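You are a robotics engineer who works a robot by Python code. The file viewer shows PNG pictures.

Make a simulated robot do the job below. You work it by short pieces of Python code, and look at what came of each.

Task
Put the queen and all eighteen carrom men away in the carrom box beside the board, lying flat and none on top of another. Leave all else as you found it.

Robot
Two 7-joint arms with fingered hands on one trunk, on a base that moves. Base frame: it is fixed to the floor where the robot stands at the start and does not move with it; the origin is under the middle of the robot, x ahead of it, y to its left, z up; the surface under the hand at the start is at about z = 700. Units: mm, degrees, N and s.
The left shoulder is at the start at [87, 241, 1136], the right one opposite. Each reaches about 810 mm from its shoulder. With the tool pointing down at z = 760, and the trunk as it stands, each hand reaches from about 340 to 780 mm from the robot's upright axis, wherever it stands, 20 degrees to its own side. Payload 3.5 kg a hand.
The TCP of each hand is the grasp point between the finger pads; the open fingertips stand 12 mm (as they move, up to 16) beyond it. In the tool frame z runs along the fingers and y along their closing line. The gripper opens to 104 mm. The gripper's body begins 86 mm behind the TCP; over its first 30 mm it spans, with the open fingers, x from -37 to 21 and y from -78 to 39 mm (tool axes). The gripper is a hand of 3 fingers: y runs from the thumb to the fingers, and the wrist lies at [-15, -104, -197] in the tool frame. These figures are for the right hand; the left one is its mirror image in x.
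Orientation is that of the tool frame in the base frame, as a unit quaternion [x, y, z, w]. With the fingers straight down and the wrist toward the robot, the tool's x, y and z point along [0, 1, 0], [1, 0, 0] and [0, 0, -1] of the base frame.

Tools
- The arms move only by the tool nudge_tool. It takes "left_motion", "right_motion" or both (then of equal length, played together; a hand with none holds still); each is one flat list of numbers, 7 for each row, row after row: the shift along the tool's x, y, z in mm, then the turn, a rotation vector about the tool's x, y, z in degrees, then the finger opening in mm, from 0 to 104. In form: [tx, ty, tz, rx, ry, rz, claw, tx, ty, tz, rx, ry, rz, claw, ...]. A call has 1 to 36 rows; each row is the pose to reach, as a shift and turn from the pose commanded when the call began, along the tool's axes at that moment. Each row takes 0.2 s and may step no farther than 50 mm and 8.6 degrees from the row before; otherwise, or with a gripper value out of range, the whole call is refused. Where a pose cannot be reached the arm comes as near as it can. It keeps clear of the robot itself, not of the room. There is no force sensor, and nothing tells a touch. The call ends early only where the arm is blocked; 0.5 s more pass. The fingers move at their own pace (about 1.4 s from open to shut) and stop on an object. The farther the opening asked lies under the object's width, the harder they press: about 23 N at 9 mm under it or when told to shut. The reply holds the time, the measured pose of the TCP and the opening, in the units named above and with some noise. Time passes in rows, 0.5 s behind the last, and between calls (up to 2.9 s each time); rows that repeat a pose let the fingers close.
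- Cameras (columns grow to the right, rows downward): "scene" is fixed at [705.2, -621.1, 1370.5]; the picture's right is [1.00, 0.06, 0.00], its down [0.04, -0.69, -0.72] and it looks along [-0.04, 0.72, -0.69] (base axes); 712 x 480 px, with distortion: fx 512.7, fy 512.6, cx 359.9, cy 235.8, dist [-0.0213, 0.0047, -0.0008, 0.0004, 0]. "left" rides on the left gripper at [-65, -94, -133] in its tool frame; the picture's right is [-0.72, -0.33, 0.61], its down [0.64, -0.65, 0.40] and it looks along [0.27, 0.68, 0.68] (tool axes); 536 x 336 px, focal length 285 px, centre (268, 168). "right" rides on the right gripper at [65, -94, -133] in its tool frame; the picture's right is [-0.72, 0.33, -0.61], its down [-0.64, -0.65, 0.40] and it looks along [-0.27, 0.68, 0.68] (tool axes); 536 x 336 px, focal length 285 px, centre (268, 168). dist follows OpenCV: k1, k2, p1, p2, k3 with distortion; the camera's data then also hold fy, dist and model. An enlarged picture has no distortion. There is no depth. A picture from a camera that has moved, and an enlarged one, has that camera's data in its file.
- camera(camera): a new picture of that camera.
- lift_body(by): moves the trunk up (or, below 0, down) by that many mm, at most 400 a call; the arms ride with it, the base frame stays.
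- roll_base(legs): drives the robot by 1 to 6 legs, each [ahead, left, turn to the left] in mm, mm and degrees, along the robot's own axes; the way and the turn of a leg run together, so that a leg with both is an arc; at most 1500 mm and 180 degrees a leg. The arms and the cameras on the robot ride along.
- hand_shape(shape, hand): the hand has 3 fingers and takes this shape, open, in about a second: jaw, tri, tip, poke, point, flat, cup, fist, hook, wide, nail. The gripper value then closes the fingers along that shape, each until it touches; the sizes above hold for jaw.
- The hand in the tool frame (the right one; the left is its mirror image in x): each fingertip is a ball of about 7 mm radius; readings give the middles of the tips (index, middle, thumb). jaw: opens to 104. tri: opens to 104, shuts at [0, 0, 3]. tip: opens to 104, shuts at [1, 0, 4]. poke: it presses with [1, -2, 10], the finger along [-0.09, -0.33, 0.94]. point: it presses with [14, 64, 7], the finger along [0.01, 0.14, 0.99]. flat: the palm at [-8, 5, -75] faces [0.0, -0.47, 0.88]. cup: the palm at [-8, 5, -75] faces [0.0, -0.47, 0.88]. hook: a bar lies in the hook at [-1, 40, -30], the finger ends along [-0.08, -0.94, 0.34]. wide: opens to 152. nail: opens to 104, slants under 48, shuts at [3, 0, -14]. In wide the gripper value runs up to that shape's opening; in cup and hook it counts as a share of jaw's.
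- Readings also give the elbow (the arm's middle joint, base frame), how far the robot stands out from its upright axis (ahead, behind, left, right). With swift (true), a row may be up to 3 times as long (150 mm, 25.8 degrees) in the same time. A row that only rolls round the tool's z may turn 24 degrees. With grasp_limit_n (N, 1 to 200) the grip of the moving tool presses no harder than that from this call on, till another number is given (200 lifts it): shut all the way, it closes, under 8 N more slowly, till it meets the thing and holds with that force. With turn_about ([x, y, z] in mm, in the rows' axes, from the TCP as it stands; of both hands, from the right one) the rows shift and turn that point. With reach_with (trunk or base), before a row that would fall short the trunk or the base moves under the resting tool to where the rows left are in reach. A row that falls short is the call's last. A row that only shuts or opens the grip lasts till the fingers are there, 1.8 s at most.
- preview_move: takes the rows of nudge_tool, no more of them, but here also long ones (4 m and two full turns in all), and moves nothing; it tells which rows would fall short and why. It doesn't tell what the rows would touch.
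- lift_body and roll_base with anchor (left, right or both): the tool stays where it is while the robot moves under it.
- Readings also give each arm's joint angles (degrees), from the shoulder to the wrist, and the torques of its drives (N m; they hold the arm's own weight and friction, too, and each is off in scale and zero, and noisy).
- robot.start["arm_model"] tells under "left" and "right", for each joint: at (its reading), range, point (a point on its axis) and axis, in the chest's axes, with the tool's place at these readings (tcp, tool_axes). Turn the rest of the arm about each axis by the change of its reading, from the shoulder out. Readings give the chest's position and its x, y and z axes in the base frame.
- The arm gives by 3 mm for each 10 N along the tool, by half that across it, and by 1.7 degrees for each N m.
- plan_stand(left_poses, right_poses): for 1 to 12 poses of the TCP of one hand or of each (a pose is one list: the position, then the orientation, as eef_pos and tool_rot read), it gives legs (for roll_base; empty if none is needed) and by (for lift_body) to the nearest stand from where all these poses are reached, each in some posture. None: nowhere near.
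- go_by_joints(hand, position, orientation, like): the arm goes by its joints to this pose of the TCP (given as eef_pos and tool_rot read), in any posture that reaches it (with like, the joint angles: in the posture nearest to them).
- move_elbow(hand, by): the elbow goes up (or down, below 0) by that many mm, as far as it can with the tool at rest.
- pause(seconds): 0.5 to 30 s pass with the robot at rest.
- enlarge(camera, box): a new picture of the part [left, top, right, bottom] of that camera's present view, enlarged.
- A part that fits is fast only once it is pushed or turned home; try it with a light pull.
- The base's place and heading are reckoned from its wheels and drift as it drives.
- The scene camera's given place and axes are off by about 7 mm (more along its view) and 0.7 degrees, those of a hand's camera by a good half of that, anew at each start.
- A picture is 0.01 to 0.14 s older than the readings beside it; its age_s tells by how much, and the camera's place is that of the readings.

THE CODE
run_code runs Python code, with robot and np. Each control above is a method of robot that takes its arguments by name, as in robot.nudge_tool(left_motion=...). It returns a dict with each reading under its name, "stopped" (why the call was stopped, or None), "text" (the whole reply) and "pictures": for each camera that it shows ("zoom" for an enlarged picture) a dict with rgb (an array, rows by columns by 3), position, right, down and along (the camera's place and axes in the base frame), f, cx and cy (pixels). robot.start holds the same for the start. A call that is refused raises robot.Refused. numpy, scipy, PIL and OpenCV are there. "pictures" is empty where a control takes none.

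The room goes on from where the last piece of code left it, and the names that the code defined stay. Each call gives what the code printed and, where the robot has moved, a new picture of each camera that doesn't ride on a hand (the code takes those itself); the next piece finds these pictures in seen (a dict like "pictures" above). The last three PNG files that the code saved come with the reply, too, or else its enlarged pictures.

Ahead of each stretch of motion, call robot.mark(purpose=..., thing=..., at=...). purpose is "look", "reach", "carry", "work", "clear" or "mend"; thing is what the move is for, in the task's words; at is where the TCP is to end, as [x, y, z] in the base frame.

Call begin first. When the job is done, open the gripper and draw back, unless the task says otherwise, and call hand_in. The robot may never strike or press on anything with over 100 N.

Request:
begin()

```text
The code runs in /workdir/runs/start0.
time: 0.0
left_eef_pos: [425.2, 221.0, 886.0]
left_tool_rot: [0.708, 0.706, 0.001, 0.0]
left_opening: 104.0
left_shape: jaw
left_fingertips: [[-6.0, 58.2, 3.0], [10.8, 59.3, 4.4], [0.2, -59.6, 1.5]]
left_joint angles: [23.2, 16.6, -8.7, 143.0, 12.4, -115.2, 20.4]
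left_joint torques: [8.26, 1.52, 1.21, 3.55, -0.16, 0.46, 0.03]
left_elbow: [175.4, 321.6, 859.4]
right_eef_pos: [560.9, -77.6, 916.7]
right_tool_rot: [0.707, 0.707, 0.0, 0.0]
right_opening: 103.6
right_shape: jaw
right_fingertips: [[6.1, 57.4, 2.6], [-10.7, 58.9, 3.8], [-0.3, -59.6, 1.6]]
right_joint angles: [66.8, 18.1, -51.7, 104.9, 26.6, -101.8, 54.9]
right_joint torques: [13.35, -0.71, 5.97, 1.54, -0.58, 0.38, -0.2]
right_elbow: [337.2, -313.4, 985.8]
trunk travel left (down, up): [-233.0, 521.0]
robot x, y, heading: [-0.5, 2.5, 0.0]
stands out: [638.0, 240.0, 382.0, 381.0]
chest position: [67.0, 0.9, 1139.2]
chest axes: [[0.9823, 0.0, -0.1871], [0.0, 1.0, 0.0], [0.1871, 0.0, 0.9823]]
at 0 s; pictures: scene
```

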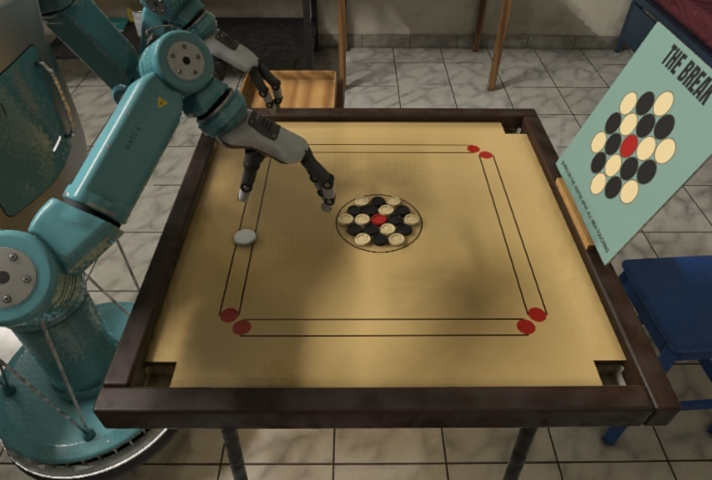

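```python
import numpy as np, cv2
from PIL import Image
print(robot.start.keys())
print(robot.start['text'])
print(robot.start['arm_model'])
p=robot.start['pictures']['scene']
print({k:v for k,v in p.items() if k!='rgb'})
Image.fromarray(p['rgb']).resize((1424,960),Image.LANCZOS).save('s0.png')
z1=robot.enlarge(camera='scene',box=[320,180,440,260])
Image.fromarray(z1['pictures']['zoom']['rgb']).save('z1.png')
print({k:v for k,v in z1['pictures']['zoom'].items() if k!='rgb'}, z1['pictures']['zoom']['rgb'].shape)
z2=robot.enlarge(camera='scene',box=[210,40,370,148])
Image.fromarray(z2['pictures']['zoom']['rgb']).save('z2.png')
```

```text
dict_keys(['stopped', 'text', 'time', 'left_eef_pos', 'left_tool_rot', 'left_opening', 'left_shape', 'left_fingertips', 'left_joint angles', 'left_joint torques', 'left_elbow', 'right_eef_pos', 'right_tool_rot', 'right_opening', 'right_shape', 'right_fingertips', 'right_joint angles', 'right_joint torques', 'right_elbow', 'trunk travel left (down, up)', 'robot x, y, heading', 'stands out', 'chest position', 'chest axes', 'pictures', 'arm_model'])
time: 0.0
left_eef_pos: [425.2, 221.0, 886.0]
left_tool_rot: [0.708, 0.706, 0.001, 0.0]
left_opening: 104.0
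left_shape: jaw
left_fingertips: [[-6.0, 58.2, 3.0], [10.8, 59.3, 4.4], [0.2, -59.6, 1.5]]
left_joint angles: [23.2, 16.6, -8.7, 143.0, 12.4, -115.2, 20.4]
left_joint torques: [8.26, 1.52, 1.21, 3.55, -0.16, 0.46, 0.03]
left_elbow: [175.4, 321.6, 859.4]
right_eef_pos: [560.9, -77.6, 916.7]
right_tool_rot: [0.707, 0.707, 0.0, 0.0]
right_opening: 103.6
right_shape: jaw
right_fingertips: [[6.1, 57.4, 2.6], [-10.7, 58.9, 3.8], [-0.3, -59.6, 1.6]]
right_joint angles: [66.8, 18.1, -51.7, 104.9, 26.6, -101.8, 54.9]
right_joint torques: [13.35, -0.71, 5.97, 1.54, -0.58, 0.38, -0.2]
right_elbow: [337.2, -313.4, 985.8]
trunk travel left (down, up): [-233.0, 521.0]
robot x, y, heading: [-0.5, 2.5, 0.0]
stands out: [638.0, 240.0, 382.0, 381.0]
chest position: [67.0, 0.9, 1139.2]
chest axes: [[0.9823, 0.0, -0.1871], [0.0, 1.0, 0.0], [0.1871, 0.0, 0.9823]]
{'left': {'at': [23.24, 16.58, -8.67, 142.97, 12.38, -115.17, 20.35], 'range': [[-66.0, 170.0], [-23.0, 147.0], [-147.0, 147.0], [2.0, 144.0], [-164.0, 164.0], [-115.0, 115.0], [-172.0, 172.0]], 'point': [[20.0, 173.5, 0.0], [20.0, 240.5, 0.0], [54.2, 266.3, -79.7], [160.7, 322.4, -255.5], [211.2, 296.0, -181.3], [259.5, 236.4, -8.2], [300.2, 236.4, -45.2]], 'axis': [[0.0, -1.0, 0.0], [0.9188, 0.0, 0.3947], [-0.3783, -0.2853, 0.8806], [-0.0271, -0.9475, -0.3186], [-0.2553, 0.3147, -0.9142], [-0.2337, -0.9376, -0.2575], [-0.7406, 0.0, 0.672]], 'slides': [False, False, False, False, False, False, False], 'tcp': [399.0, 221.3, -182.4], 'tool_axes': [[-0.0001, 1.0, 0.0], [0.9824, 0.0001, 0.187], [0.187, 0.0, -0.9824]]}, 'right': {'at': [66.81, 18.08, -51.7, 104.93, 26.57, -101.83, 54.88], 'range': [[-66.0, 170.0], [-23.0, 147.0], [-147.0, 147.0], [2.0, 144.0], [-164.0, 164.0], [-115.0, 115.0], [-172.0, 172.0]], 'point': [[20.0, -173.5,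 0.0], [20.0, -240.5, 0.0], [99.1, -268.6, -33.9], [297.0, -312.7, -99.3], [344.9, -244.5, -56.8], [387.9, -92.9, 48.1], [428.6, -92.9, 11.1]], 'axis': [[0.0, -1.0, 0.0], [-0.3938, 0.0, -0.9192], [0.8738, -0.3104, -0.3744], [0.1322, -0.5892, 0.7971], [0.227, 0.8008, 0.5543], [0.5499, -0.5751, 0.6057], [0.7402, -0.0005, -0.6724]], 'slides': [False, False, False, False, False, False, False], 'tcp': [527.3, -77.9, -126.2], 'tool_axes': [[0.0002, 1.0, -0.0005], [0.9825, -0.0001, 0.1865], [0.1865, -0.0005, -0.9825]]}}
{'position': array([ 705.2, -621.1, 1370.5]), 'right': array([0.9983, 0.0586, 0.    ]), 'down': array([ 0.0406, -0.6915, -0.7213]), 'along': array([-0.0422,  0.72  , -0.6926]), 'f': 512.7, 'cx': 359.9, 'cy': 235.8, 'fy': 512.6, 'dist': array([-0.0213,  0.0047, -0.0008,  0.0004,  0.    ]), 'model': 'radial', 'age_s': 0.095}
{'position': array([ 705.2, -621.1, 1370.5]), 'right': array([0.9983, 0.0586, 0.    ]), 'down': array([ 0.0406, -0.6915, -0.7213]), 'along': array([-0.0422,  0.72  , -0.6926]), 'f': 3040.4, 'cx': 236.8, 'cy': 334.1, 'age_s': 0.095} (481, 712, 3)
at 0 s; pictures: s0.png, z1.png, z2.png
```

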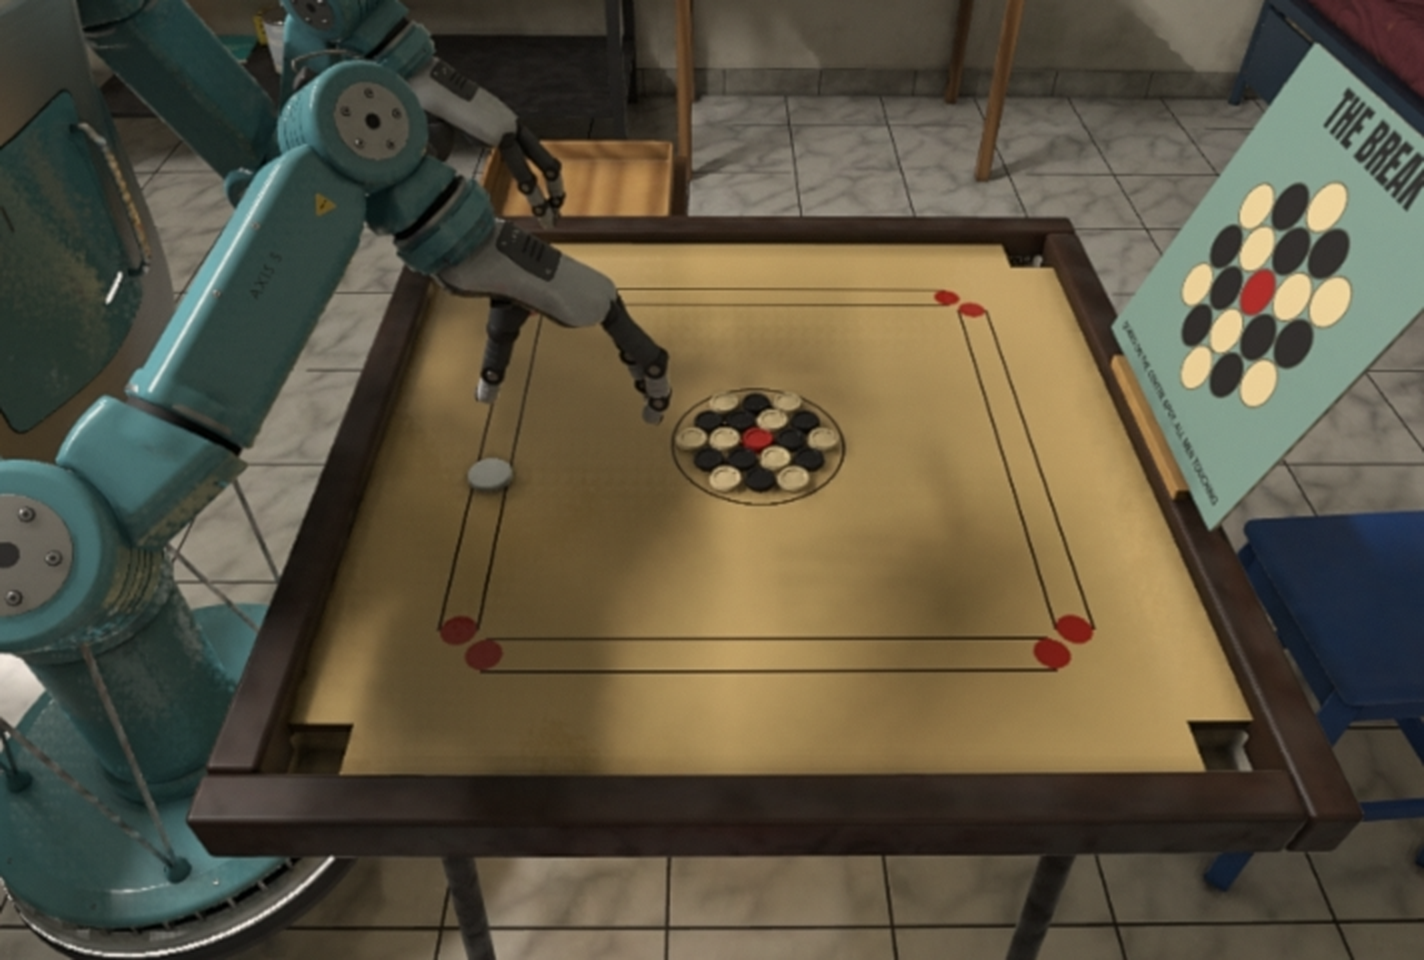

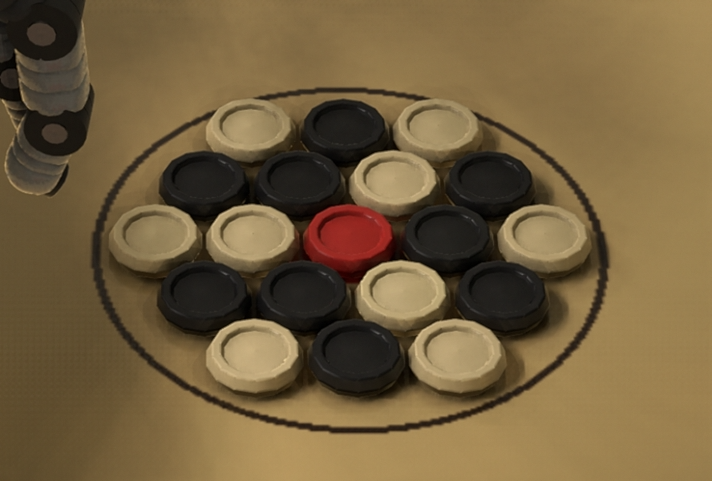

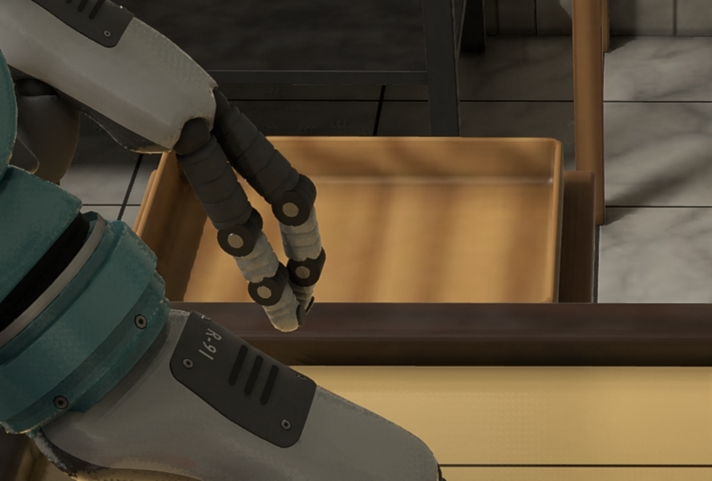

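```python
L=robot.camera(camera='left'); R=robot.camera(camera='right')
for n,r in (('left',L),('right',R)):
    p=r['pictures'][n]
    print({k:v for k,v in p.items() if k!='rgb'})
    Image.fromarray(p['rgb']).resize((1072,672),Image.LANCZOS).save(n+'0.png')
print(R['text'])
```

```text
{'position': array([ 330.5,  156.1, 1018.7]), 'right': array([-0.3256, -0.72  , -0.6129]), 'down': array([-0.6524,  0.6403, -0.4056]), 'along': array([ 0.6844,  0.2678, -0.6781]), 'f': 285.0, 'cx': 268.0, 'cy': 168.0, 'age_s': 0.019}
{'position': array([ 468.7,  -12.4, 1050. ]), 'right': array([ 0.3253, -0.7189,  0.6143]), 'down': array([-0.6525, -0.6409, -0.4045]), 'along': array([ 0.6844, -0.2692, -0.6775]), 'f': 285.0, 'cx': 268.0, 'cy': 168.0, 'age_s': 0.034}
taken
at 0 s; pictures: left0.png, right0.png
```

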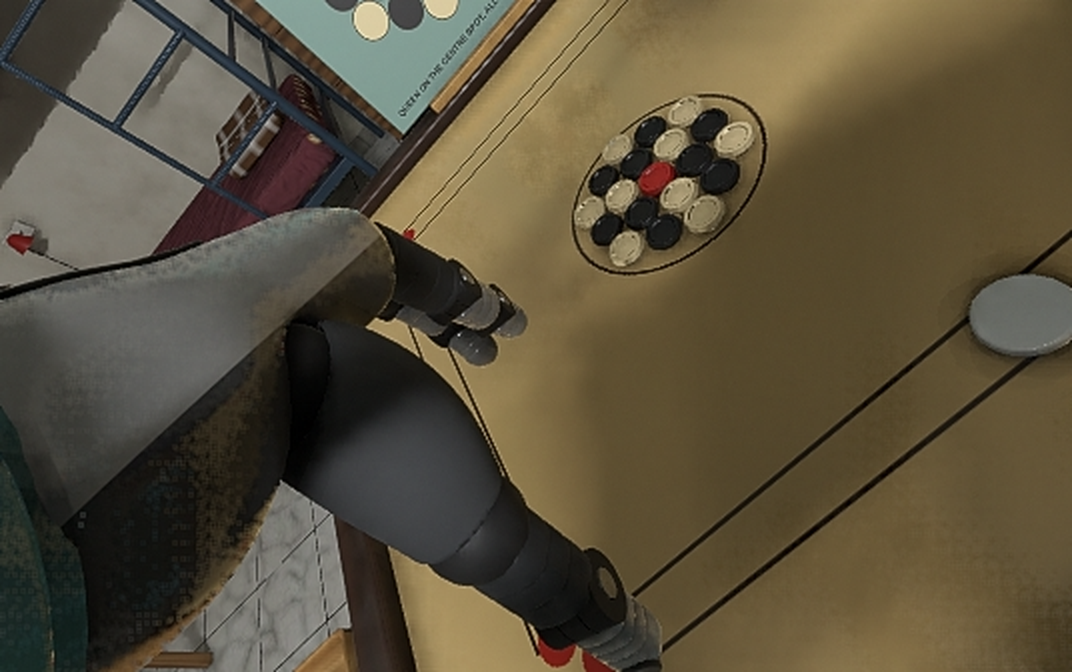

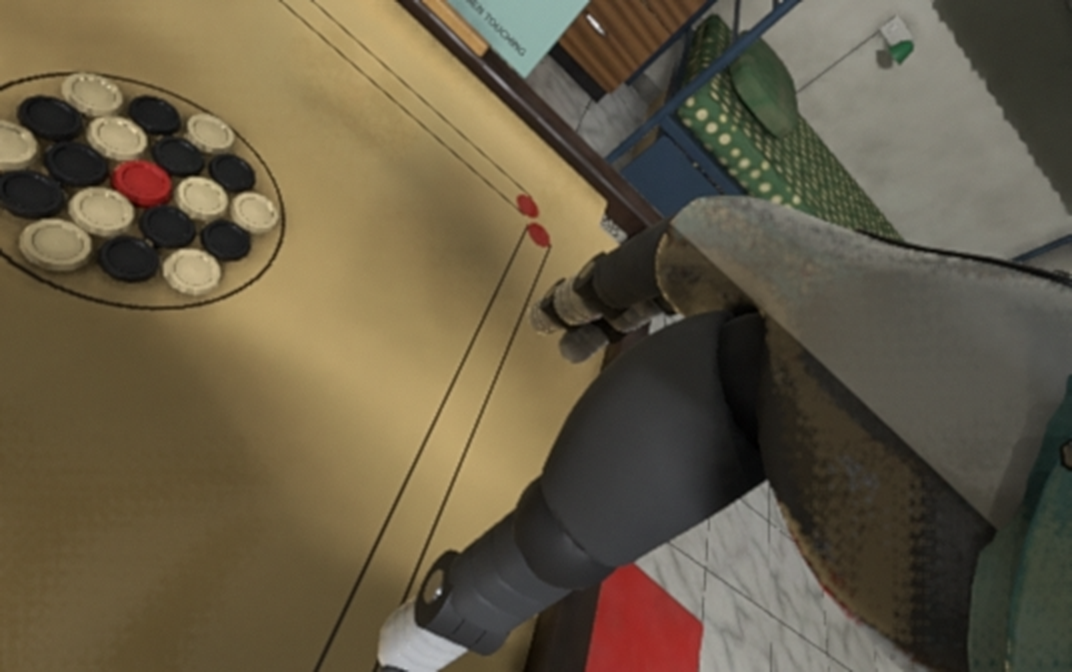

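```python
def ray(p,u,v):
    x=(u-p['cx'])/p['f']; y=(v-p['cy'])/p.get('fy',p['f'])
    if 'dist' in p:
        K=np.array([[p['f'],0,p['cx']],[0,p.get('fy',p['f']),p['cy']],[0,0,1.]])
        x,y=cv2.undistortPoints(np.array([[[u,v]]],float),K,np.array(p['dist']))[0,0]
    d=x*np.array(p['right'])+y*np.array(p['down'])+np.array(p['along'])
    return np.array(p['position'],float), d/np.linalg.norm(d)
def onz(p,u,v,z):
    o,d=ray(p,u,v); return o+d*(z-o[2])/d[2]
def proj(p,X):
    X=np.atleast_2d(np.array(X,float))-p['position']
    c=np.stack([X@p['right'],X@p['down'],X@p['along']],1)
    x=c[:,0]/c[:,2]; y=c[:,1]/c[:,2]
    if 'dist' in p:
        k1,k2,p1,p2,k3=p['dist']; r2=x*x+y*y; k=1+k1*r2+k2*r2*r2+k3*r2**3
        x,y=x*k+2*p1*x*y+p2*(r2+2*x*x), y*k+p1*(r2+2*y*y)+2*p2*x*y
    return np.stack([p['cx']+p['f']*x,p['cy']+p.get('fy',p['f'])*y],1)
def tri(rays):
    A=np.zeros((3,3)); b=np.zeros(3)
    for o,d in rays:
        M=np.eye(3)-np.outer(d,d); A+=M; b+=M@o
    X=np.linalg.solve(A,b)
    return X,[np.linalg.norm((np.eye(3)-np.outer(d,d))@(X-o)) for o,d in rays]
def zoom(cam,box,name=None):
    p=robot.enlarge(camera=cam,box=[int(b) for b in box])['pictures']['zoom']
    if name: Image.fromarray(p['rgb']).save(name)
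    return p
S0=robot.start['pictures']['scene']; L0=L['pictures']['left']; R0=R['pictures']['right']
ZS=z1['pictures']['zoom']; ZB=z2['pictures']['zoom']
ZL=zoom('left',[260,35,420,145],'zl.png'); ZR=zoom('right',[0,30,180,160],'zr.png')
for p in (ZL,ZR): print({k:v for k,v in p.items() if k!='rgb'},p['rgb'].shape)
ZL2=zoom('left',[110,270,215,336],'zl2.png')
```

```text
{'position': array([ 330.5,  156.1, 1018.7]), 'right': array([-0.3256, -0.72  , -0.6129]), 'down': array([-0.6524,  0.6403, -0.4056]), 'along': array([ 0.6844,  0.2678, -0.6781]), 'f': 870.7, 'cx': 48.1, 'cy': 406.3, 'age_s': 0.019} (336, 536, 3)
{'position': array([ 468.7,  -12.4, 1050. ]), 'right': array([ 0.3253, -0.7189,  0.6143]), 'down': array([-0.6525, -0.6409, -0.4045]), 'along': array([ 0.6844, -0.2692, -0.6775]), 'f': 736.7, 'cx': 692.7, 'cy': 356.7, 'age_s': 0.034} (336, 536, 3)
at 0 s; pictures: zl.png, zr.png, zl2.png
```

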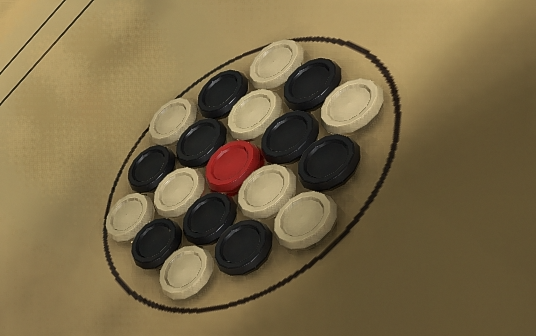

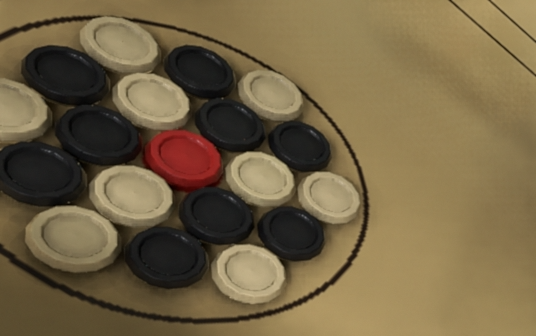

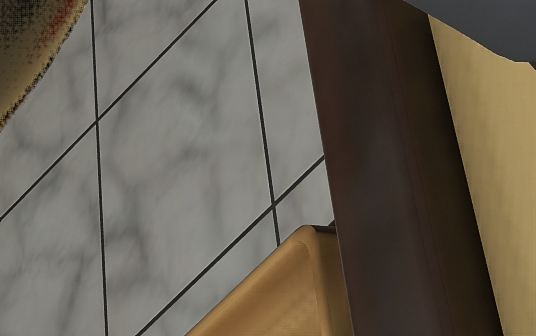

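```python
np.set_printoptions(precision=1,suppress=True)
sS=[(348,237),(155,236),(544,237),(251,126),(437,126),(255,352),(456,352)]
sL=[(233,164),(276,61),(352,103),(305,217),(186,270),(129,215),(172,118)]
sR=[(184,155),(120,41),(271,93),(329,195),(248,269),(72,234)]
for n,p,s in (('S',ZS,sS),('L',ZL,sL),('R',ZR,sR)):
    print(n,[onz(p,*q,708)[:2] for q in s])
print(tri([ray(ZS,*sS[0]),ray(ZL,*sL[0]),ray(ZR,*sR[0])]))
print(tri([ray(ZL,*sL[0]),ray(ZR,*sR[0])]))
print(tri([ray(ZS,*sS[0]),ray(ZR,*sR[0])]))
print(tri([ray(ZS,*sS[0]),ray(ZL,*sL[0])]))
# board corners
for q in [(145,361),(625,360),(527,120),(95,410),(679,407),(535,109),(501,122),(245,237)]:
    print(q,onz(S0,*q,700),onz(S0,*q,720))
for z in (600,650,680,700,720):
    print(z,[onz(ZB,*q,z) for q in [(562,140),(165,140),(558,300),(552,181)]], onz(ZL2,308,226,z))
```

```text
S [array([698.3, 115.3]), array([635.5, 112.1]), array([762., 119.]), array([663.7, 169.5]), array([726.6, 173.2]), array([671. ,  59.9]), array([733.7,  63.6])]
L [array([686.5, 127.8]), array([723.8,  76.1]), array([660.8,  70.6]), array([624.8, 122.3]), array([651.4, 179.5]), array([714.1, 185.1]), array([751. , 133.1])]
R [array([689. , 126.6]), array([716.4, 184.2]), array([751.7, 131.4]), array([724.4,  74.4]), array([662.1,  70. ]), array([626.1, 122. ])]
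(array([697.3, 128.6, 697.4]), [np.float64(1.3645913887195071), np.float64(1.864659241820765), np.float64(2.711879461808654)])
(array([690.9, 127.7, 704.5]), [np.float64(0.3567724382721009), np.float64(0.3567724382720114)])
(array([698.3, 132.4, 693. ]), [np.float64(0.36427872277423307), np.float64(0.3642787227742734)])
(array([698.2, 126.8, 697.7]), [np.float64(0.08463292598864423), np.float64(0.08463292598851298)])
(145, 361) [ 356.  -216.2  700. ] [ 366.4 -228.3  720. ]
(625, 360) [1081.2 -172.1  700. ] [1070.  -185.5  720. ]
(527, 120) [1053.3  513.5  700. ] [1042.9  479.6  720. ]
(95, 410) [ 313.9 -298.6  700. ] [ 325.5 -308.2  720. ]
(679, 407) [1134.  -246.3  700. ] [1121.2 -257.5  720. ]
(535, 109) [1083.2  568.6  700. ] [1071.9  533.1  720. ]
(501, 122) [987.4 500.  700. ] [979.  466.6 720. ]
(245, 237) [448.2  59.9 700. ] [455.9  39.6 720. ]
600 [array([535.9, 950.9, 600. ]), array([243.4, 933.8, 600. ]), array([554.4, 720.8, 600. ]), array([534.6, 886.9, 600. ])] [615.8 678.1 600. ]
650 [array([546.8, 848.9, 650. ]), array([273.4, 832.9, 650. ]), array([564.2, 633.8, 650. ]), array([545.6, 789. , 650. ])] [581.7 615.7 650. ]
680 [array([553.4, 787.7, 680. ]), array([291.4, 772.3, 680. ]), array([570. , 581.5, 680. ]), array([552.3, 730.3, 680. ])] [561.3 578.3 680. ]
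700 [array([557.8, 746.9, 700. ]), array([303.4, 732. , 700. ]), array([574. , 546.7, 700. ]), array([556.7, 691.2, 700. ])] [547.6 553.4 700. ]
720 [array([562.2, 706.1, 720. ]), array([315.4, 691.6, 720. ]), array([577.9, 511.8, 720. ]), array([561.1, 652. , 720. ])] [534.  528.5 720. ]
at 0 s; pictures: none, as the robot has not moved
```

```python
import time
from scipy.spatial.transform import Rotation as Rot, Slerp
ZB1=zoom('scene',[285,60,365,114],'zb1.png'); ZB2=zoom('scene',[220,60,300,114],'zb2.png')
def Rdown(yaw):
    a=np.radians(yaw); y=np.array([np.cos(a),np.sin(a),0]); z=np.array([0,0,-1.]); x=np.cross(y,z)
    return Rot.from_matrix(np.stack([x,y,z],1))
def pose(p,yaw): return list(map(float,p))+list(map(float,Rdown(yaw).as_quat()))
print(Rdown(0).as_quat())
for ya,yb in ((34,50),(-25,40),(0,45)):
    ps=[pose([752,131,705],ya),pose([724,74,705],ya),pose([660,70,705],ya),pose([625,122,705],ya),pose([520,740,660],yb),pose([330,730,660],yb),pose([530,610,660],yb),pose([340,600,660],yb),pose([520,740,760],yb)]
    r=robot.plan_stand(left_poses=ps); print(r['text'])
```

```text
[0.7 0.7 0.  0. ]
legs: [[75.0, 75.0, 0.0], [0.0, 0.0, -15.0]]
by: -100.0
legs: [[150.0, 75.0, 0.0]]
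by: -100.0
legs: [[75.0, 75.0, 0.0], [0.0, 0.0, -15.0]]
by: -100.0
at 0 s; pictures: scene, zb1.png, zb2.png
```

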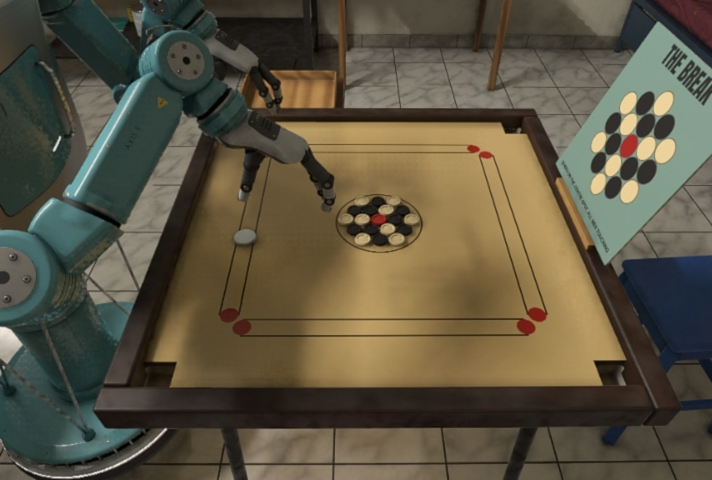

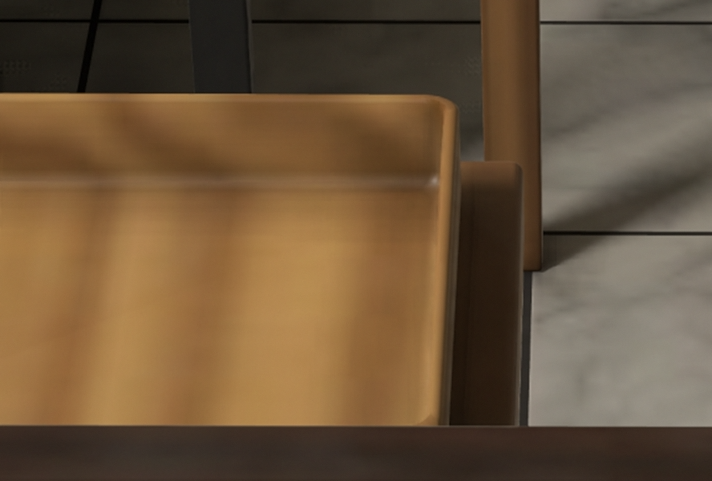

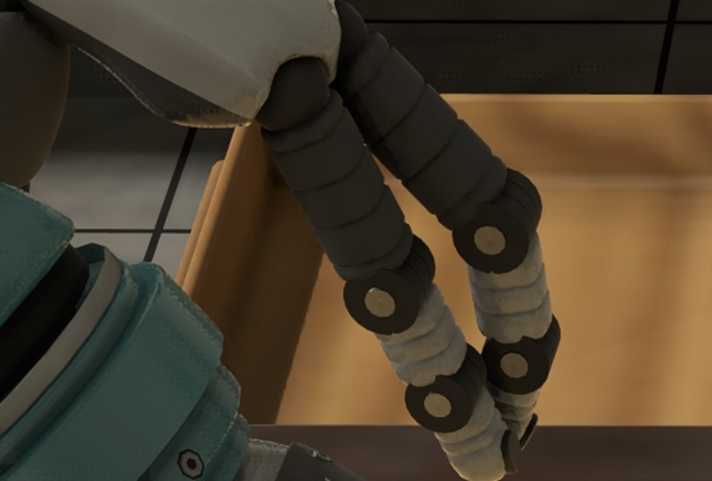

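```python
print(tri([ray(ZB1,446,428),ray(ZL2,311,226)]))
for z in (670,680):
    print(z,onz(ZB1,457,96,z),onz(ZB1,446,428,z),onz(ZB2,240,96,z),onz(ZB1,435,105,z))
for z in (630,640,650): print(z,onz(ZB1,433,186,z),onz(ZB1,521,163,z),onz(ZB2,215,162,z))
for z in (50,150,250):
    print(z,[onz(S0,*q,z) for q in [(168,432),(100,477),(20,466),(125,303),(238,479)]])
def rows_for(R0_,p0,wps):
    out=[]
    for p,Rw,c in wps:
        t=R0_.inv().apply(np.array(p,float)-p0); rv=(R0_.inv()*Rw).as_rotvec(degrees=True)
        out+= [*t,*rv,c]
    return [float(x) for x in out]
p0=np.array(robot.start['left_eef_pos']); Rl=Rot.from_quat(robot.start['left_tool_rot'])
for wps in ([([650,180,760],Rdown(34),41),([650,180,705],Rdown(34),41),([752,131,705],Rdown(34),41),([724,74,705],Rdown(34),41)],
            [([650,180,760],Rdown(-25),41),([650,180,705],Rdown(-25),41),([752,131,705],Rdown(-25),41),([724,74,705],Rdown(-25),41)],
            [([450,600,780],Rdown(45),41),([340,620,650],Rdown(45),41),([520,620,650],Rdown(45),41),([340,750,650],Rdown(45),41),([520,760,650],Rdown(45),41)]):
    print(robot.preview_move(left_motion=rows_for(Rl,p0,wps))['text']); print()
```

```text
(array([567.7, 589.9, 671.1]), [np.float64(1.3604618415078211), np.float64(1.3604618415076066)])
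670 [551. 811. 670.] [567.6 594.4 670. ] [284.7 796.2 670. ] [544.3 804.  670. ]
680 [553.2 790.5 680. ] [569.6 577.1 680. ] [290.7 776.  680. ] [546.6 783.7 680. ]
630 [540.1 825.3 630. ] [569.  843.8 630. ] [262.9 827.3 630. ]
640 [542.4 805.7 640. ] [570.8 824.  640. ] [268.8 807.7 640. ]
650 [544.6 786.2 650. ] [572.7 804.2 650. ] [274.8 788.2 650. ]
50 [array([157.2, -34.4,  50. ]), array([  23.9, -161.1,   50. ]), array([-193.1, -148.5,   50. ]), array([-127.4,  387.6,   50. ]), array([ 371.8, -143. ,   50. ])]
150 [array([198.7, -78.8, 150. ]), array([  75.4, -195.9,  150. ]), array([-125. , -184.3,  150. ]), array([-64.4, 311.2, 150. ]), array([ 397.1, -179.2,  150. ])]
250 [array([ 240.2, -123.3,  250. ]), array([ 127. , -230.7,  250. ]), array([ -57. , -220.1,  250. ]), array([ -1.3, 234.8, 250. ]), array([ 422.3, -215.4,  250. ])]
left hand would fall short: row 3, 4 (row 3: the arm is stretched; short by 59.0 mm and 0.0 degrees; the last pose is in reach with the trunk moved by -150.0 mm; with reach_with the robot looks for a place from which the rows are in reach)
left fingertips at the last pose, as now bent (base frame): [[776.0, 103.0, 701.0], [767.0, 117.0, 700.0], [675.0, 42.0, 702.0]]

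left hand would fall short: row 3, 4 (row 3: the arm is stretched; short by 48.0 mm and 0.0 degrees; the last pose is in reach with the trunk moved by -100.0 mm; with reach_with the robot looks for a place from which the rows are in reach)
left fingertips at the last pose, as now bent (base frame): [[774.0, 45.0, 701.0], [782.0, 60.0, 700.0], [671.0, 100.0, 702.0]]

left hand would fall short: row 5 (row 5: the arm is stretched; short by 112.0 mm and 0.0 degrees; the last pose is in reach with the trunk moved by -200.0 mm; with reach_with the robot looks for a place from which the rows are in reach)
left fingertips at the last pose, as now bent (base frame): [[563.0, 797.0, 645.0], [552.0, 810.0, 644.0], [476.0, 718.0, 647.0]]
at 0 s; pictures: scene
```

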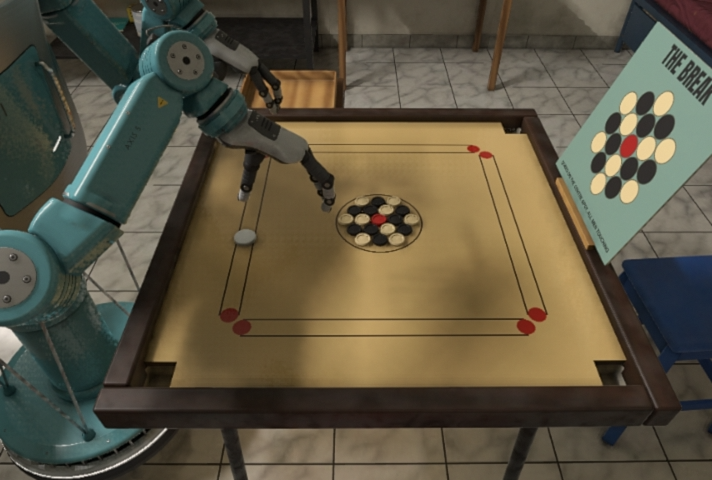

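```python
ZT=zoom('scene',[0,20,300,480],'zt.png')
def ony(p,u,v,y):
    o,d=ray(p,u,v); return o+d*(y-o[1])/d[1]
for q in [(86,145),(75,90),(78,180),(60,205),(50,40),(100,290),(112,340),(140,280)]:
    print(q,ony(S0,*q,0),ony(S0,*q,-80))
AM=robot.start['arm_model']
def fk(q,side='left'):
    m=AM[side]; T=np.eye(4); pts=[]
    for i in range(7):
        a=np.array(m['axis'][i]); a=a/np.linalg.norm(a); pt=np.array(m['point'][i])
        pts.append(T[:3,:3]@pt+T[:3,3])
        Rm=Rot.from_rotvec(a*np.radians(q[i]-m['at'][i])).as_matrix()
        Ti=np.eye(4); Ti[:3,:3]=Rm; Ti[:3,3]=pt-Rm@pt; T=T@Ti
    return T[:3,:3]@np.array(m['tcp'])+T[:3,3], T[:3,:3]@np.array(m['tool_axes']).T, pts
from scipy.optimize import least_squares
def ik(p,Rw,cp,cA,q0,side='left'):
    m=AM[side]; lo,hi=np.array(m['range']).T
    pc=cA@(np.array(p)-cp); Rc=cA@Rw.as_matrix()
    def f(q):
        a,b,_=fk(q,side); return np.r_[a-pc,3*Rot.from_matrix(b@Rc.T).as_rotvec(degrees=True),0.01*(q-q0)]
    s=least_squares(f,np.clip(q0,lo+1,hi-1),bounds=(lo,hi))
    return s.x,np.linalg.norm(s.fun[:6]),cA.T@fk(s.x,side)[2][3]+cp
cA=np.array(robot.start['chest axes']); cp0=np.array(robot.start['chest position'])
for sh in ([75,50,-100],[90,40,-80],[60,40,-130]):
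    print(sh)
    for p,y in (([752,131,708],34),([752,131,708],-25),([724,74,708],34),([724,74,708],-25),([724,74,708],-85),([625,122,708],34),([625,122,708],-85),([560,400,780],20),([520,770,650],45),([330,760,650],45),([340,620,650],45),([340,620,770],45),([530,620,650],45)):
        q,e,el=ik(p,Rdown(y),cp0+sh,cA,np.array([50,30,-20,90,10,-90,30.]))
        print(p,y,q,round(e,1),el)
```

```text
(86, 145) [256.5   0.  938.7] [314.3 -80.  994.4]
(75, 90) [ 275.1    0.  1029.4] [ 330.5  -80.  1073.4]
(78, 180) [217.5   0.  871. ] [280.3 -80.  935.3]
(60, 205) [164.5   0.  816. ] [234.1 -80.  887.4]
(50, 40) [ 269.2    0.  1099.6] [ 325.3  -80.  1134.5]
(100, 290) [153.9   0.  595.1] [224.9 -80.  695. ]
(112, 340) [118.1   0.  421.3] [193.7 -80.  543.6]
(140, 280) [246.4   0.  631.6] [305.5 -80.  726.7]
[75, 50, -100]
[752, 131, 708] 34 [ 65.4  -9.5 -34.6  48.7 -10.8 -84.2  65.3] 0.0 [415.7 225.5 884.2]
[752, 131, 708] -25 [ 60.7   3.4 -30.1  61.1  25.4 -67.6   0.1] 0.0 [408.6 294.6 860. ]
[724, 74, 708] 34 [ 64.2 -15.4 -37.5  48.8 -13.4 -87.9  70.3] 0.0 [405.  194.5 883.2]
[724, 74, 708] -25 [ 58.3  -0.6 -34.7  66.4  20.4 -70.2   8.5] 0.0 [400.  272.  849.4]
[724, 74, 708] -85 [ 82.1 -10.4  -5.9  11.4  39.  -72.9 -81.2] 6.8 [451.3 233.9 968. ]
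[625, 122, 708] 34 [  44.2   -3.1  -40.1   91.5  -17.  -107.    65.4] 0.0 [345.5 256.7 797.2]
[625, 122, 708] -85 [ 52.5   9.  -25.7  76.5  56.7 -90.9 -54.6] 0.0 [380.5 326.1 828.8]
[560, 400, 780] 20 [  25.9   34.8   -1.   126.5   21.1 -104.    34.6] 0.0 [254.1 463.  803.6]
[520, 770, 650] 45 [ 21.   49.1  21.9  59.6  32.5 -56.7  10.2] 0.0 [221.6 526.5 854. ]
[330, 760, 650] 45 [ -5.6  29.5  64.2  88.8  35.6 -70.2 -11.1] 0.0 [103.1 462.2 792.2]
[340, 620, 650] 45 [-15.6  13.5  53.7 120.4  25.9 -74.5   8. ] 0.0 [ 49.2 384.2 769.9]
[340, 620, 770] 45 [   1.    19.5   65.9  131.9   27.2 -105.4    1.1] 0.0 [126.4 417.  762. ]
[530, 620, 650] 45 [  9.9  34.6  21.7  95.8  15.3 -73.9  30.2] 0.0 [184.6 471.3 792.8]
[90, 40, -80]
[752, 131, 708] 34 [ 60.2  -7.  -34.9  55.5 -11.7 -85.3  65.3] 0.0 [417.8 228.2 880. ]
[752, 131, 708] -25 [ 56.5   6.  -31.   65.9  25.8 -67.    1. ] 0.0 [409.7 298.4 862.7]
[724, 74, 708] 34 [ 58.9 -12.8 -38.3  55.7 -14.7 -89.1  70.2] 0.0 [407.6 197.3 878.4]
[724, 74, 708] -25 [ 54.3   2.1 -35.8  71.   20.3 -69.6   9.5] 0.0 [401.6 275.8 852.6]
[724, 74, 708] -85 [ 77.6  -9.1  -7.5  16.5  40.1 -75.3 -81. ] 0.1 [461.  229.8 964.7]
[625, 122, 708] 34 [  40.    -0.9  -40.5   94.8  -18.  -105.7   66. ] 0.0 [343.  257.8 803.4]
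[625, 122, 708] -85 [ 48.6  11.5 -26.3  80.   57.6 -89.3 -54.9] 0.0 [379.7 329.1 835.7]
[560, 400, 780] 20 [  19.2   34.6    2.7  128.    20.6 -100.3   33.2] 0.0 [241.5 453.7 814.9]
[520, 770, 650] 45 [ 19.5  49.3  22.3  55.7  35.1 -52.5   7.4] 0.0 [231.4 517.1 873.1]
[330, 760, 650] 45 [ -7.6  29.9  64.3  84.   38.4 -65.5 -13.9] 0.0 [109.9 454.1 815.6]
[340, 620, 650] 45 [-18.3  13.2  54.1 116.6  28.1 -68.9   6.4] 0.0 [ 51.1 372.8 795.4]
[340, 620, 770] 45 [ -2.9  17.4  68.1 129.6  29.4 -99.9  -0.8] 0.0 [120.7 397.1 781.1]
[530, 620, 650] 45 [  6.8  33.8  23.7  94.1  16.  -69.7  28.7] 0.0 [186.  458.6 809.9]
[60, 40, -130]
[752, 131, 708] 34 [ 69.9  -9.2 -33.3  46.4  -8.9 -84.9  62.9] 0.0 [412.3 217.5 874.6]
[752, 131, 708] -25 [ 65.    3.  -28.   58.2  26.7 -69.8  -2.2] 0.0 [406.4 283.8 849.5]
[724, 74, 708] 34 [ 68.4 -14.9 -36.   47.6 -11.6 -89.1  67.8] 0.0 [401.5 187.6 871.2]
[724, 74, 708] -25 [ 62.3  -0.7 -32.6  64.6  22.1 -72.6   6.3] 0.0 [397.7 262.4 837. ]
[724, 74, 708] -85 [ 85.3  -9.3  -6.7  11.4  40.3 -74.8 -80.3] 11.0 [440.6 229.4 953.6]
[625, 122, 708] 34 [  48.4   -2.7  -38.1   91.5  -14.9 -109.4   62.8] 0.0 [348.1 249.2 781.5]
[625, 122, 708] -85 [ 56.7   8.5 -23.5  74.2  57.2 -94.4 -54.9] 0.0 [380.5 314.5 815.8]
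[560, 400, 780] 20 [  32.8   35.7   -0.9  123.4   23.8 -107.4   33.1] 0.0 [265.1 457.2 789. ]
[520, 770, 650] 45 [ 27.3  51.7  19.   56.6  33.  -59.2   9.1] 0.0 [223.7 524.  841.1]
[330, 760, 650] 45 [ -1.   32.5  65.1  88.6  33.3 -75.5 -11.4] 0.0 [109.6 465.4 767.7]
[340, 620, 650] 45 [ -9.9  16.3  56.  121.1  25.7 -82.    6.4] 0.0 [ 61.8 388.7 735.1]
[340, 620, 770] 45 [   7.7   24.9   64.9  129.8   25.4 -111.8    0.5] 0.0 [144.7 432.  742.6]
[530, 620, 650] 45 [ 14.7  37.1  21.4  94.5  16.8 -77.6  28.8] 0.0 [189.3 471.5 773.5]
at 0 s; pictures: zt.png
```

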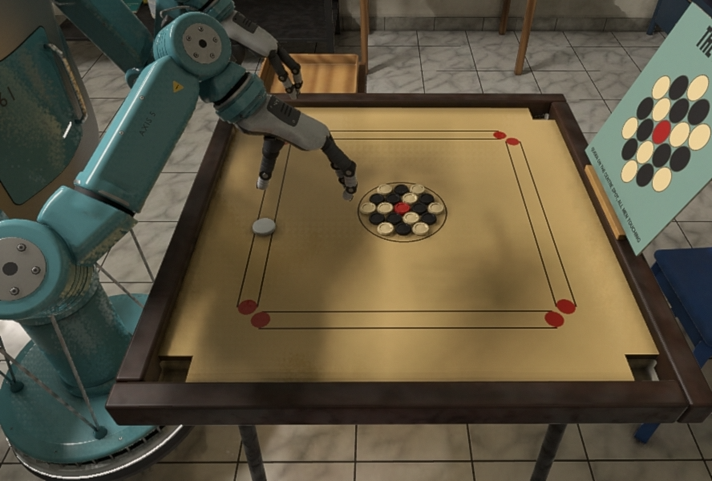

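```python
robot.mark(purpose="reach",thing="carrom men",at=[515,271,886])
r=robot.roll_base(legs=[[90,50,0]])
print(r['text'])
r=robot.hand_shape(shape='nail',hand='left')
print(r['text'])
```

```text
time: 1.4
left_eef_pos: [511.8, 272.1, 884.3]
left_tool_rot: [0.707, 0.707, 0.001, 0.0]
left_opening: 104.0
left_shape: jaw
left_fingertips: [[-6.0, 58.2, 3.0], [10.8, 59.3, 4.4], [0.2, -59.6, 1.5]]
left_joint angles: [23.2, 16.6, -8.7, 143.0, 12.4, -115.2, 20.4]
left_joint torques: [8.1, 1.67, 1.39, 3.96, -0.11, 0.44, 0.02]
left_elbow: [259.8, 374.2, 856.7]
right_eef_pos: [649.3, -27.2, 916.8]
right_tool_rot: [0.706, 0.708, -0.001, -0.001]
right_opening: 103.6
right_shape: jaw
right_fingertips: [[6.1, 57.4, 2.6], [-10.7, 58.9, 3.8], [-0.3, -59.6, 1.6]]
right_joint angles: [66.8, 18.1, -51.7, 104.9, 26.6, -101.8, 54.9]
right_joint torques: [13.16, -0.32, 6.08, 1.32, -0.58, 0.36, -0.22]
right_elbow: [425.3, -262.2, 985.4]
trunk travel left (down, up): [-233.0, 521.0]
robot x, y, heading: [88.5, 51.5, 0.1]
stands out: [638.0, 240.0, 383.0, 380.0]
chest position: [153.6, 50.1, 1139.1]
chest axes: [[0.9823, 0.0009, -0.1875], [-0.001, 1.0, -0.0003], [0.1875, 0.0004, 0.9823]]
time: 2.3
left_eef_pos: [511.9, 272.2, 884.6]
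left_tool_rot: [0.707, 0.707, 0.001, 0.0]
left_opening: 103.2
left_shape: nail
left_fingertips: [[-1.3, 58.1, 2.8], [8.7, -4.0, -43.8], [0.2, -59.6, 1.5]]
left_joint angles: [23.2, 16.6, -8.7, 143.0, 12.4, -115.2, 20.4]
left_joint torques: [8.28, 1.65, 1.53, 3.5, -0.15, 0.47, 0.06]
left_elbow: [263.8, 373.6, 857.0]
right_eef_pos: [649.5, -27.2, 917.1]
right_tool_rot: [0.707, 0.707, 0.0, 0.0]
right_opening: 103.6
right_shape: jaw
right_fingertips: [[6.1, 57.4, 2.6], [-10.7, 58.9, 3.8], [-0.3, -59.6, 1.6]]
right_joint angles: [66.8, 18.1, -51.7, 104.9, 26.6, -101.8, 54.9]
right_joint torques: [13.39, -0.52, 6.04, 1.31, -0.59, 0.36, -0.23]
right_elbow: [430.6, -261.0, 986.0]
trunk travel left (down, up): [-233.0, 521.0]
robot x, y, heading: [89.0, 51.8, 0.1]
stands out: [638.0, 240.0, 382.0, 381.0]
chest position: [153.6, 50.0, 1139.2]
chest axes: [[0.9823, 0.0009, -0.1871], [-0.0009, 1.0, 0.0], [0.1871, 0.0002, 0.9823]]
at 2 s; pictures: scene
```

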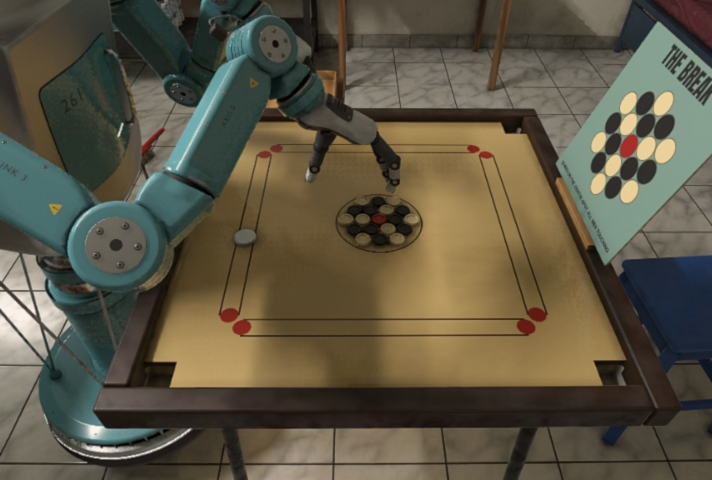

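```python
last=r
def cur(side='left',r=None):
    r=r or last
    return np.array(r[side+'_eef_pos'],float),Rot.from_quat(r[side+'_tool_rot'])
def ease(n):
    t=np.arange(1,n+1)/n
    return 0.5*t+0.5*(3*t*t-2*t**3)
def line(p0,R0_,c0,p1,R1,c1,n):
    sl=Slerp([0,1],Rot.concatenate([R0_,R1]))
    return [(p0+(np.array(p1,float)-p0)*s,sl(min(s,1)),c0+(c1-c0)*s) for s in ease(n)]
pl,Rl=cur('left'); pr,Rr=cur('right')
wl=line(pl,Rl,103,[640,198,830],Rdown(34),42,7)
wr=line(pr,Rr,104,[540,-230,925],Rdown(0),104,7)
print(robot.preview_move(left_motion=rows_for(Rl,pl,wl),right_motion=rows_for(Rr,pr,wr))['text'])
robot.mark(purpose="reach",thing="carrom man",at=[640,198,760])
last=robot.nudge_tool(left_motion=rows_for(Rl,pl,wl),right_motion=rows_for(Rr,pr,wr))
print(last['text'])
if last['stopped'] is None:
    last=robot.lift_body(by=-70); print(last['text'])
```

```text
every row is in reach
left fingertips at the last pose, as now bent (base frame): [[688.0, 229.0, 827.0], [631.0, 203.0, 874.0], [591.0, 164.0, 829.0]]
right fingertips at the last pose, as now bent (base frame): [[597.0, -224.0, 922.0], [598.0, -241.0, 921.0], [480.0, -230.0, 923.0]]
time: 4.2
left_eef_pos: [640.6, 197.4, 830.1]
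left_tool_rot: [0.467, 0.884, 0.0, -0.002]
left_opening: 45.4
left_shape: nail
left_fingertips: [[-0.6, 29.8, -13.5], [8.7, -4.2, -47.6], [-1.5, -30.3, -15.4]]
left_joint angles: [40.9, 2.6, -29.8, 101.4, -16.5, -108.1, 54.4]
left_joint torques: [13.06, -0.92, 1.29, 5.7, -0.45, 0.36, 0.09]
left_elbow: [346.8, 287.5, 889.4]
right_eef_pos: [539.0, -228.2, 924.7]
right_tool_rot: [0.706, 0.708, 0.0, 0.0]
right_opening: 103.6
right_shape: jaw
right_fingertips: [[6.1, 57.4, 2.6], [-10.7, 58.9, 3.8], [-0.3, -59.6, 1.6]]
right_joint angles: [41.8, 61.2, -25.4, 136.9, 48.0, -91.7, 51.3]
right_joint torques: [8.38, 4.67, 5.9, 0.2, -0.56, 0.33, -0.26]
right_elbow: [279.6, -451.7, 1014.9]
left joints allow a turn about the tool's z of: [190.0, -40.0]
right joints allow a turn about the tool's z of: [100.0, -230.0]
trunk travel left (down, up): [-233.0, 521.0]
robot x, y, heading: [88.9, 51.8, 0.1]
stands out: [615.0, 240.0, 305.0, 574.0]
chest position: [153.9, 50.1, 1140.2]
chest axes: [[0.9824, 0.001, -0.1866], [-0.001, 1.0, -0.0001], [0.1866, 0.0003, 0.9824]]
time: 5.6
left_eef_pos: [639.5, 197.7, 762.2]
left_tool_rot: [0.469, 0.883, -0.001, 0.002]
left_opening: 43.2
left_shape: nail
left_fingertips: [[-0.7, 28.6, -13.4], [8.7, -4.2, -47.6], [-1.2, -28.6, -15.5]]
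left_joint angles: [35.2, -11.7, -17.8, 108.6, -34.5, -103.8, 37.2]
left_joint torques: [10.89, -2.36, -0.84, 4.98, -0.31, 0.46, 0.1]
left_elbow: [328.4, 220.2, 796.6]
right_eef_pos: [539.1, -229.9, 856.4]
right_tool_rot: [0.707, 0.707, 0.001, 0.001]
right_opening: 103.6
right_shape: jaw
right_fingertips: [[6.1, 57.4, 2.6], [-10.7, 58.9, 3.8], [-0.3, -59.6, 1.6]]
right_joint angles: [38.8, 62.4, -17.7, 142.8, 48.6, -93.8, 52.5]
right_joint torques: [6.54, 5.05, 5.66, -0.05, -0.72, 0.46, -0.27]
right_elbow: [283.7, -451.7, 937.0]
trunk travel left (down, up): [-163.0, 591.0]
robot x, y, heading: [88.9, 51.8, 0.1]
stands out: [614.0, 240.0, 303.0, 578.0]
chest position: [181.3, 50.4, 1069.9]
chest axes: [[0.9652, 0.0009, -0.2615], [-0.0009, 1.0, -0.0001], [0.2615, 0.0004, 0.9652]]
at 6 s; pictures: scene
```

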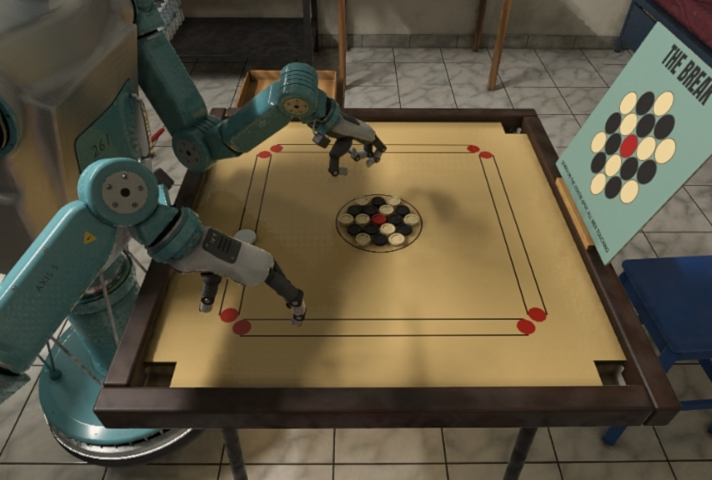

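```python
ZS1=zoom('scene',[310,135,430,255],'a.png')
L1=robot.camera(camera='left')['pictures']['left']; Image.fromarray(L1['rgb']).resize((1072,672),Image.LANCZOS).save('b.png')
pl,Rl=cur('left')
tips=pl+Rl.apply(np.array(last['left_fingertips']))
print(tips, proj(ZS1,tips), proj(L1,tips)*2)
ZS2=zoom('scene',[322,145,392,192],'c.png'); print(proj(ZS2,tips))
```

```text
[[663.6 213.2 775.6]
 [631.  202.7 809.8]
 [616.4 180.7 777.7]] [[330.4 101.3]
 [261.8  53. ]
 [229.4 133.7]] [[495.6 365.9]
 [413.4 431.1]
 [555.4 519.8]]
[[423.2 156.6]
 [249.1  34.2]
 [166.8 238.8]]
at 6 s; pictures: a.png, b.png, c.png
```

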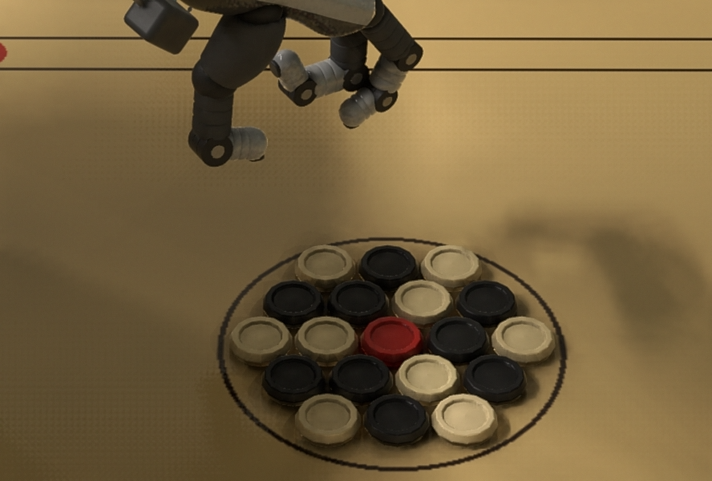

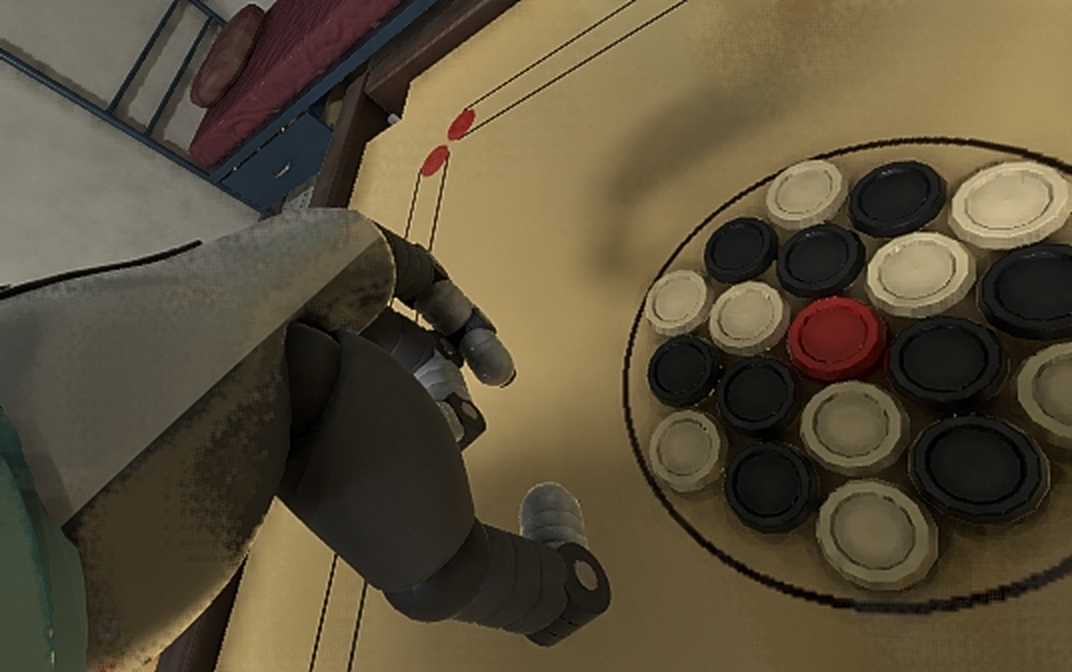

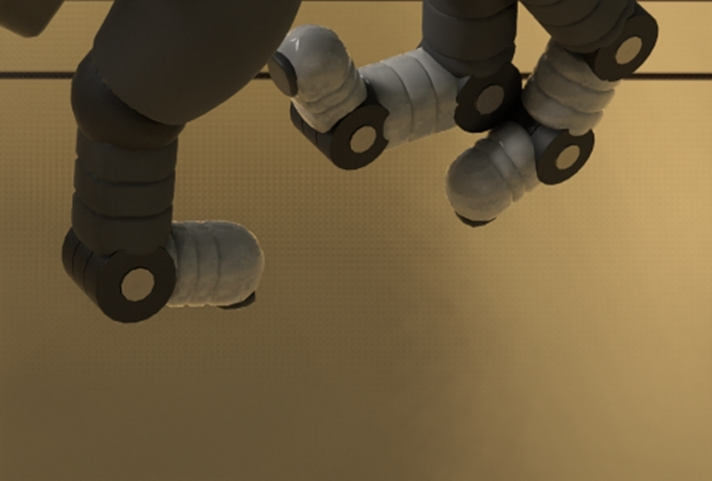

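```python
ZL1=zoom('left',[310,60,536,320]); ZL1t=zoom('left',[200,150,340,330],'b.png'); ZL1m=zoom('left',[380,220,490,305],'c.png')
print(proj(ZL1t,tips))
def rectify(p,x0,x1,y0,y1,z,s=4):
    xs=np.arange(x0,x1,1/s); ys=np.arange(y1,y0,-1/s)
    X,Y=np.meshgrid(xs,ys); uv=proj(p,np.stack([X.ravel(),Y.ravel(),np.full(X.size,z)],1)).astype(np.float32)
    return cv2.remap(p['rgb'],uv[:,0].reshape(X.shape),uv[:,1].reshape(X.shape),cv2.INTER_CUBIC)
a=rectify(ZS,600,790,20,210,707); b=rectify(L1,595,785,30,220,707)
Image.fromarray(np.hstack([a,b])).save('a.png')
```

```text
[[226.6  61.5]
 [149.9 122.4]
 [282.4 205.2]]
at 6 s; pictures: b.png, c.png, a.png
```

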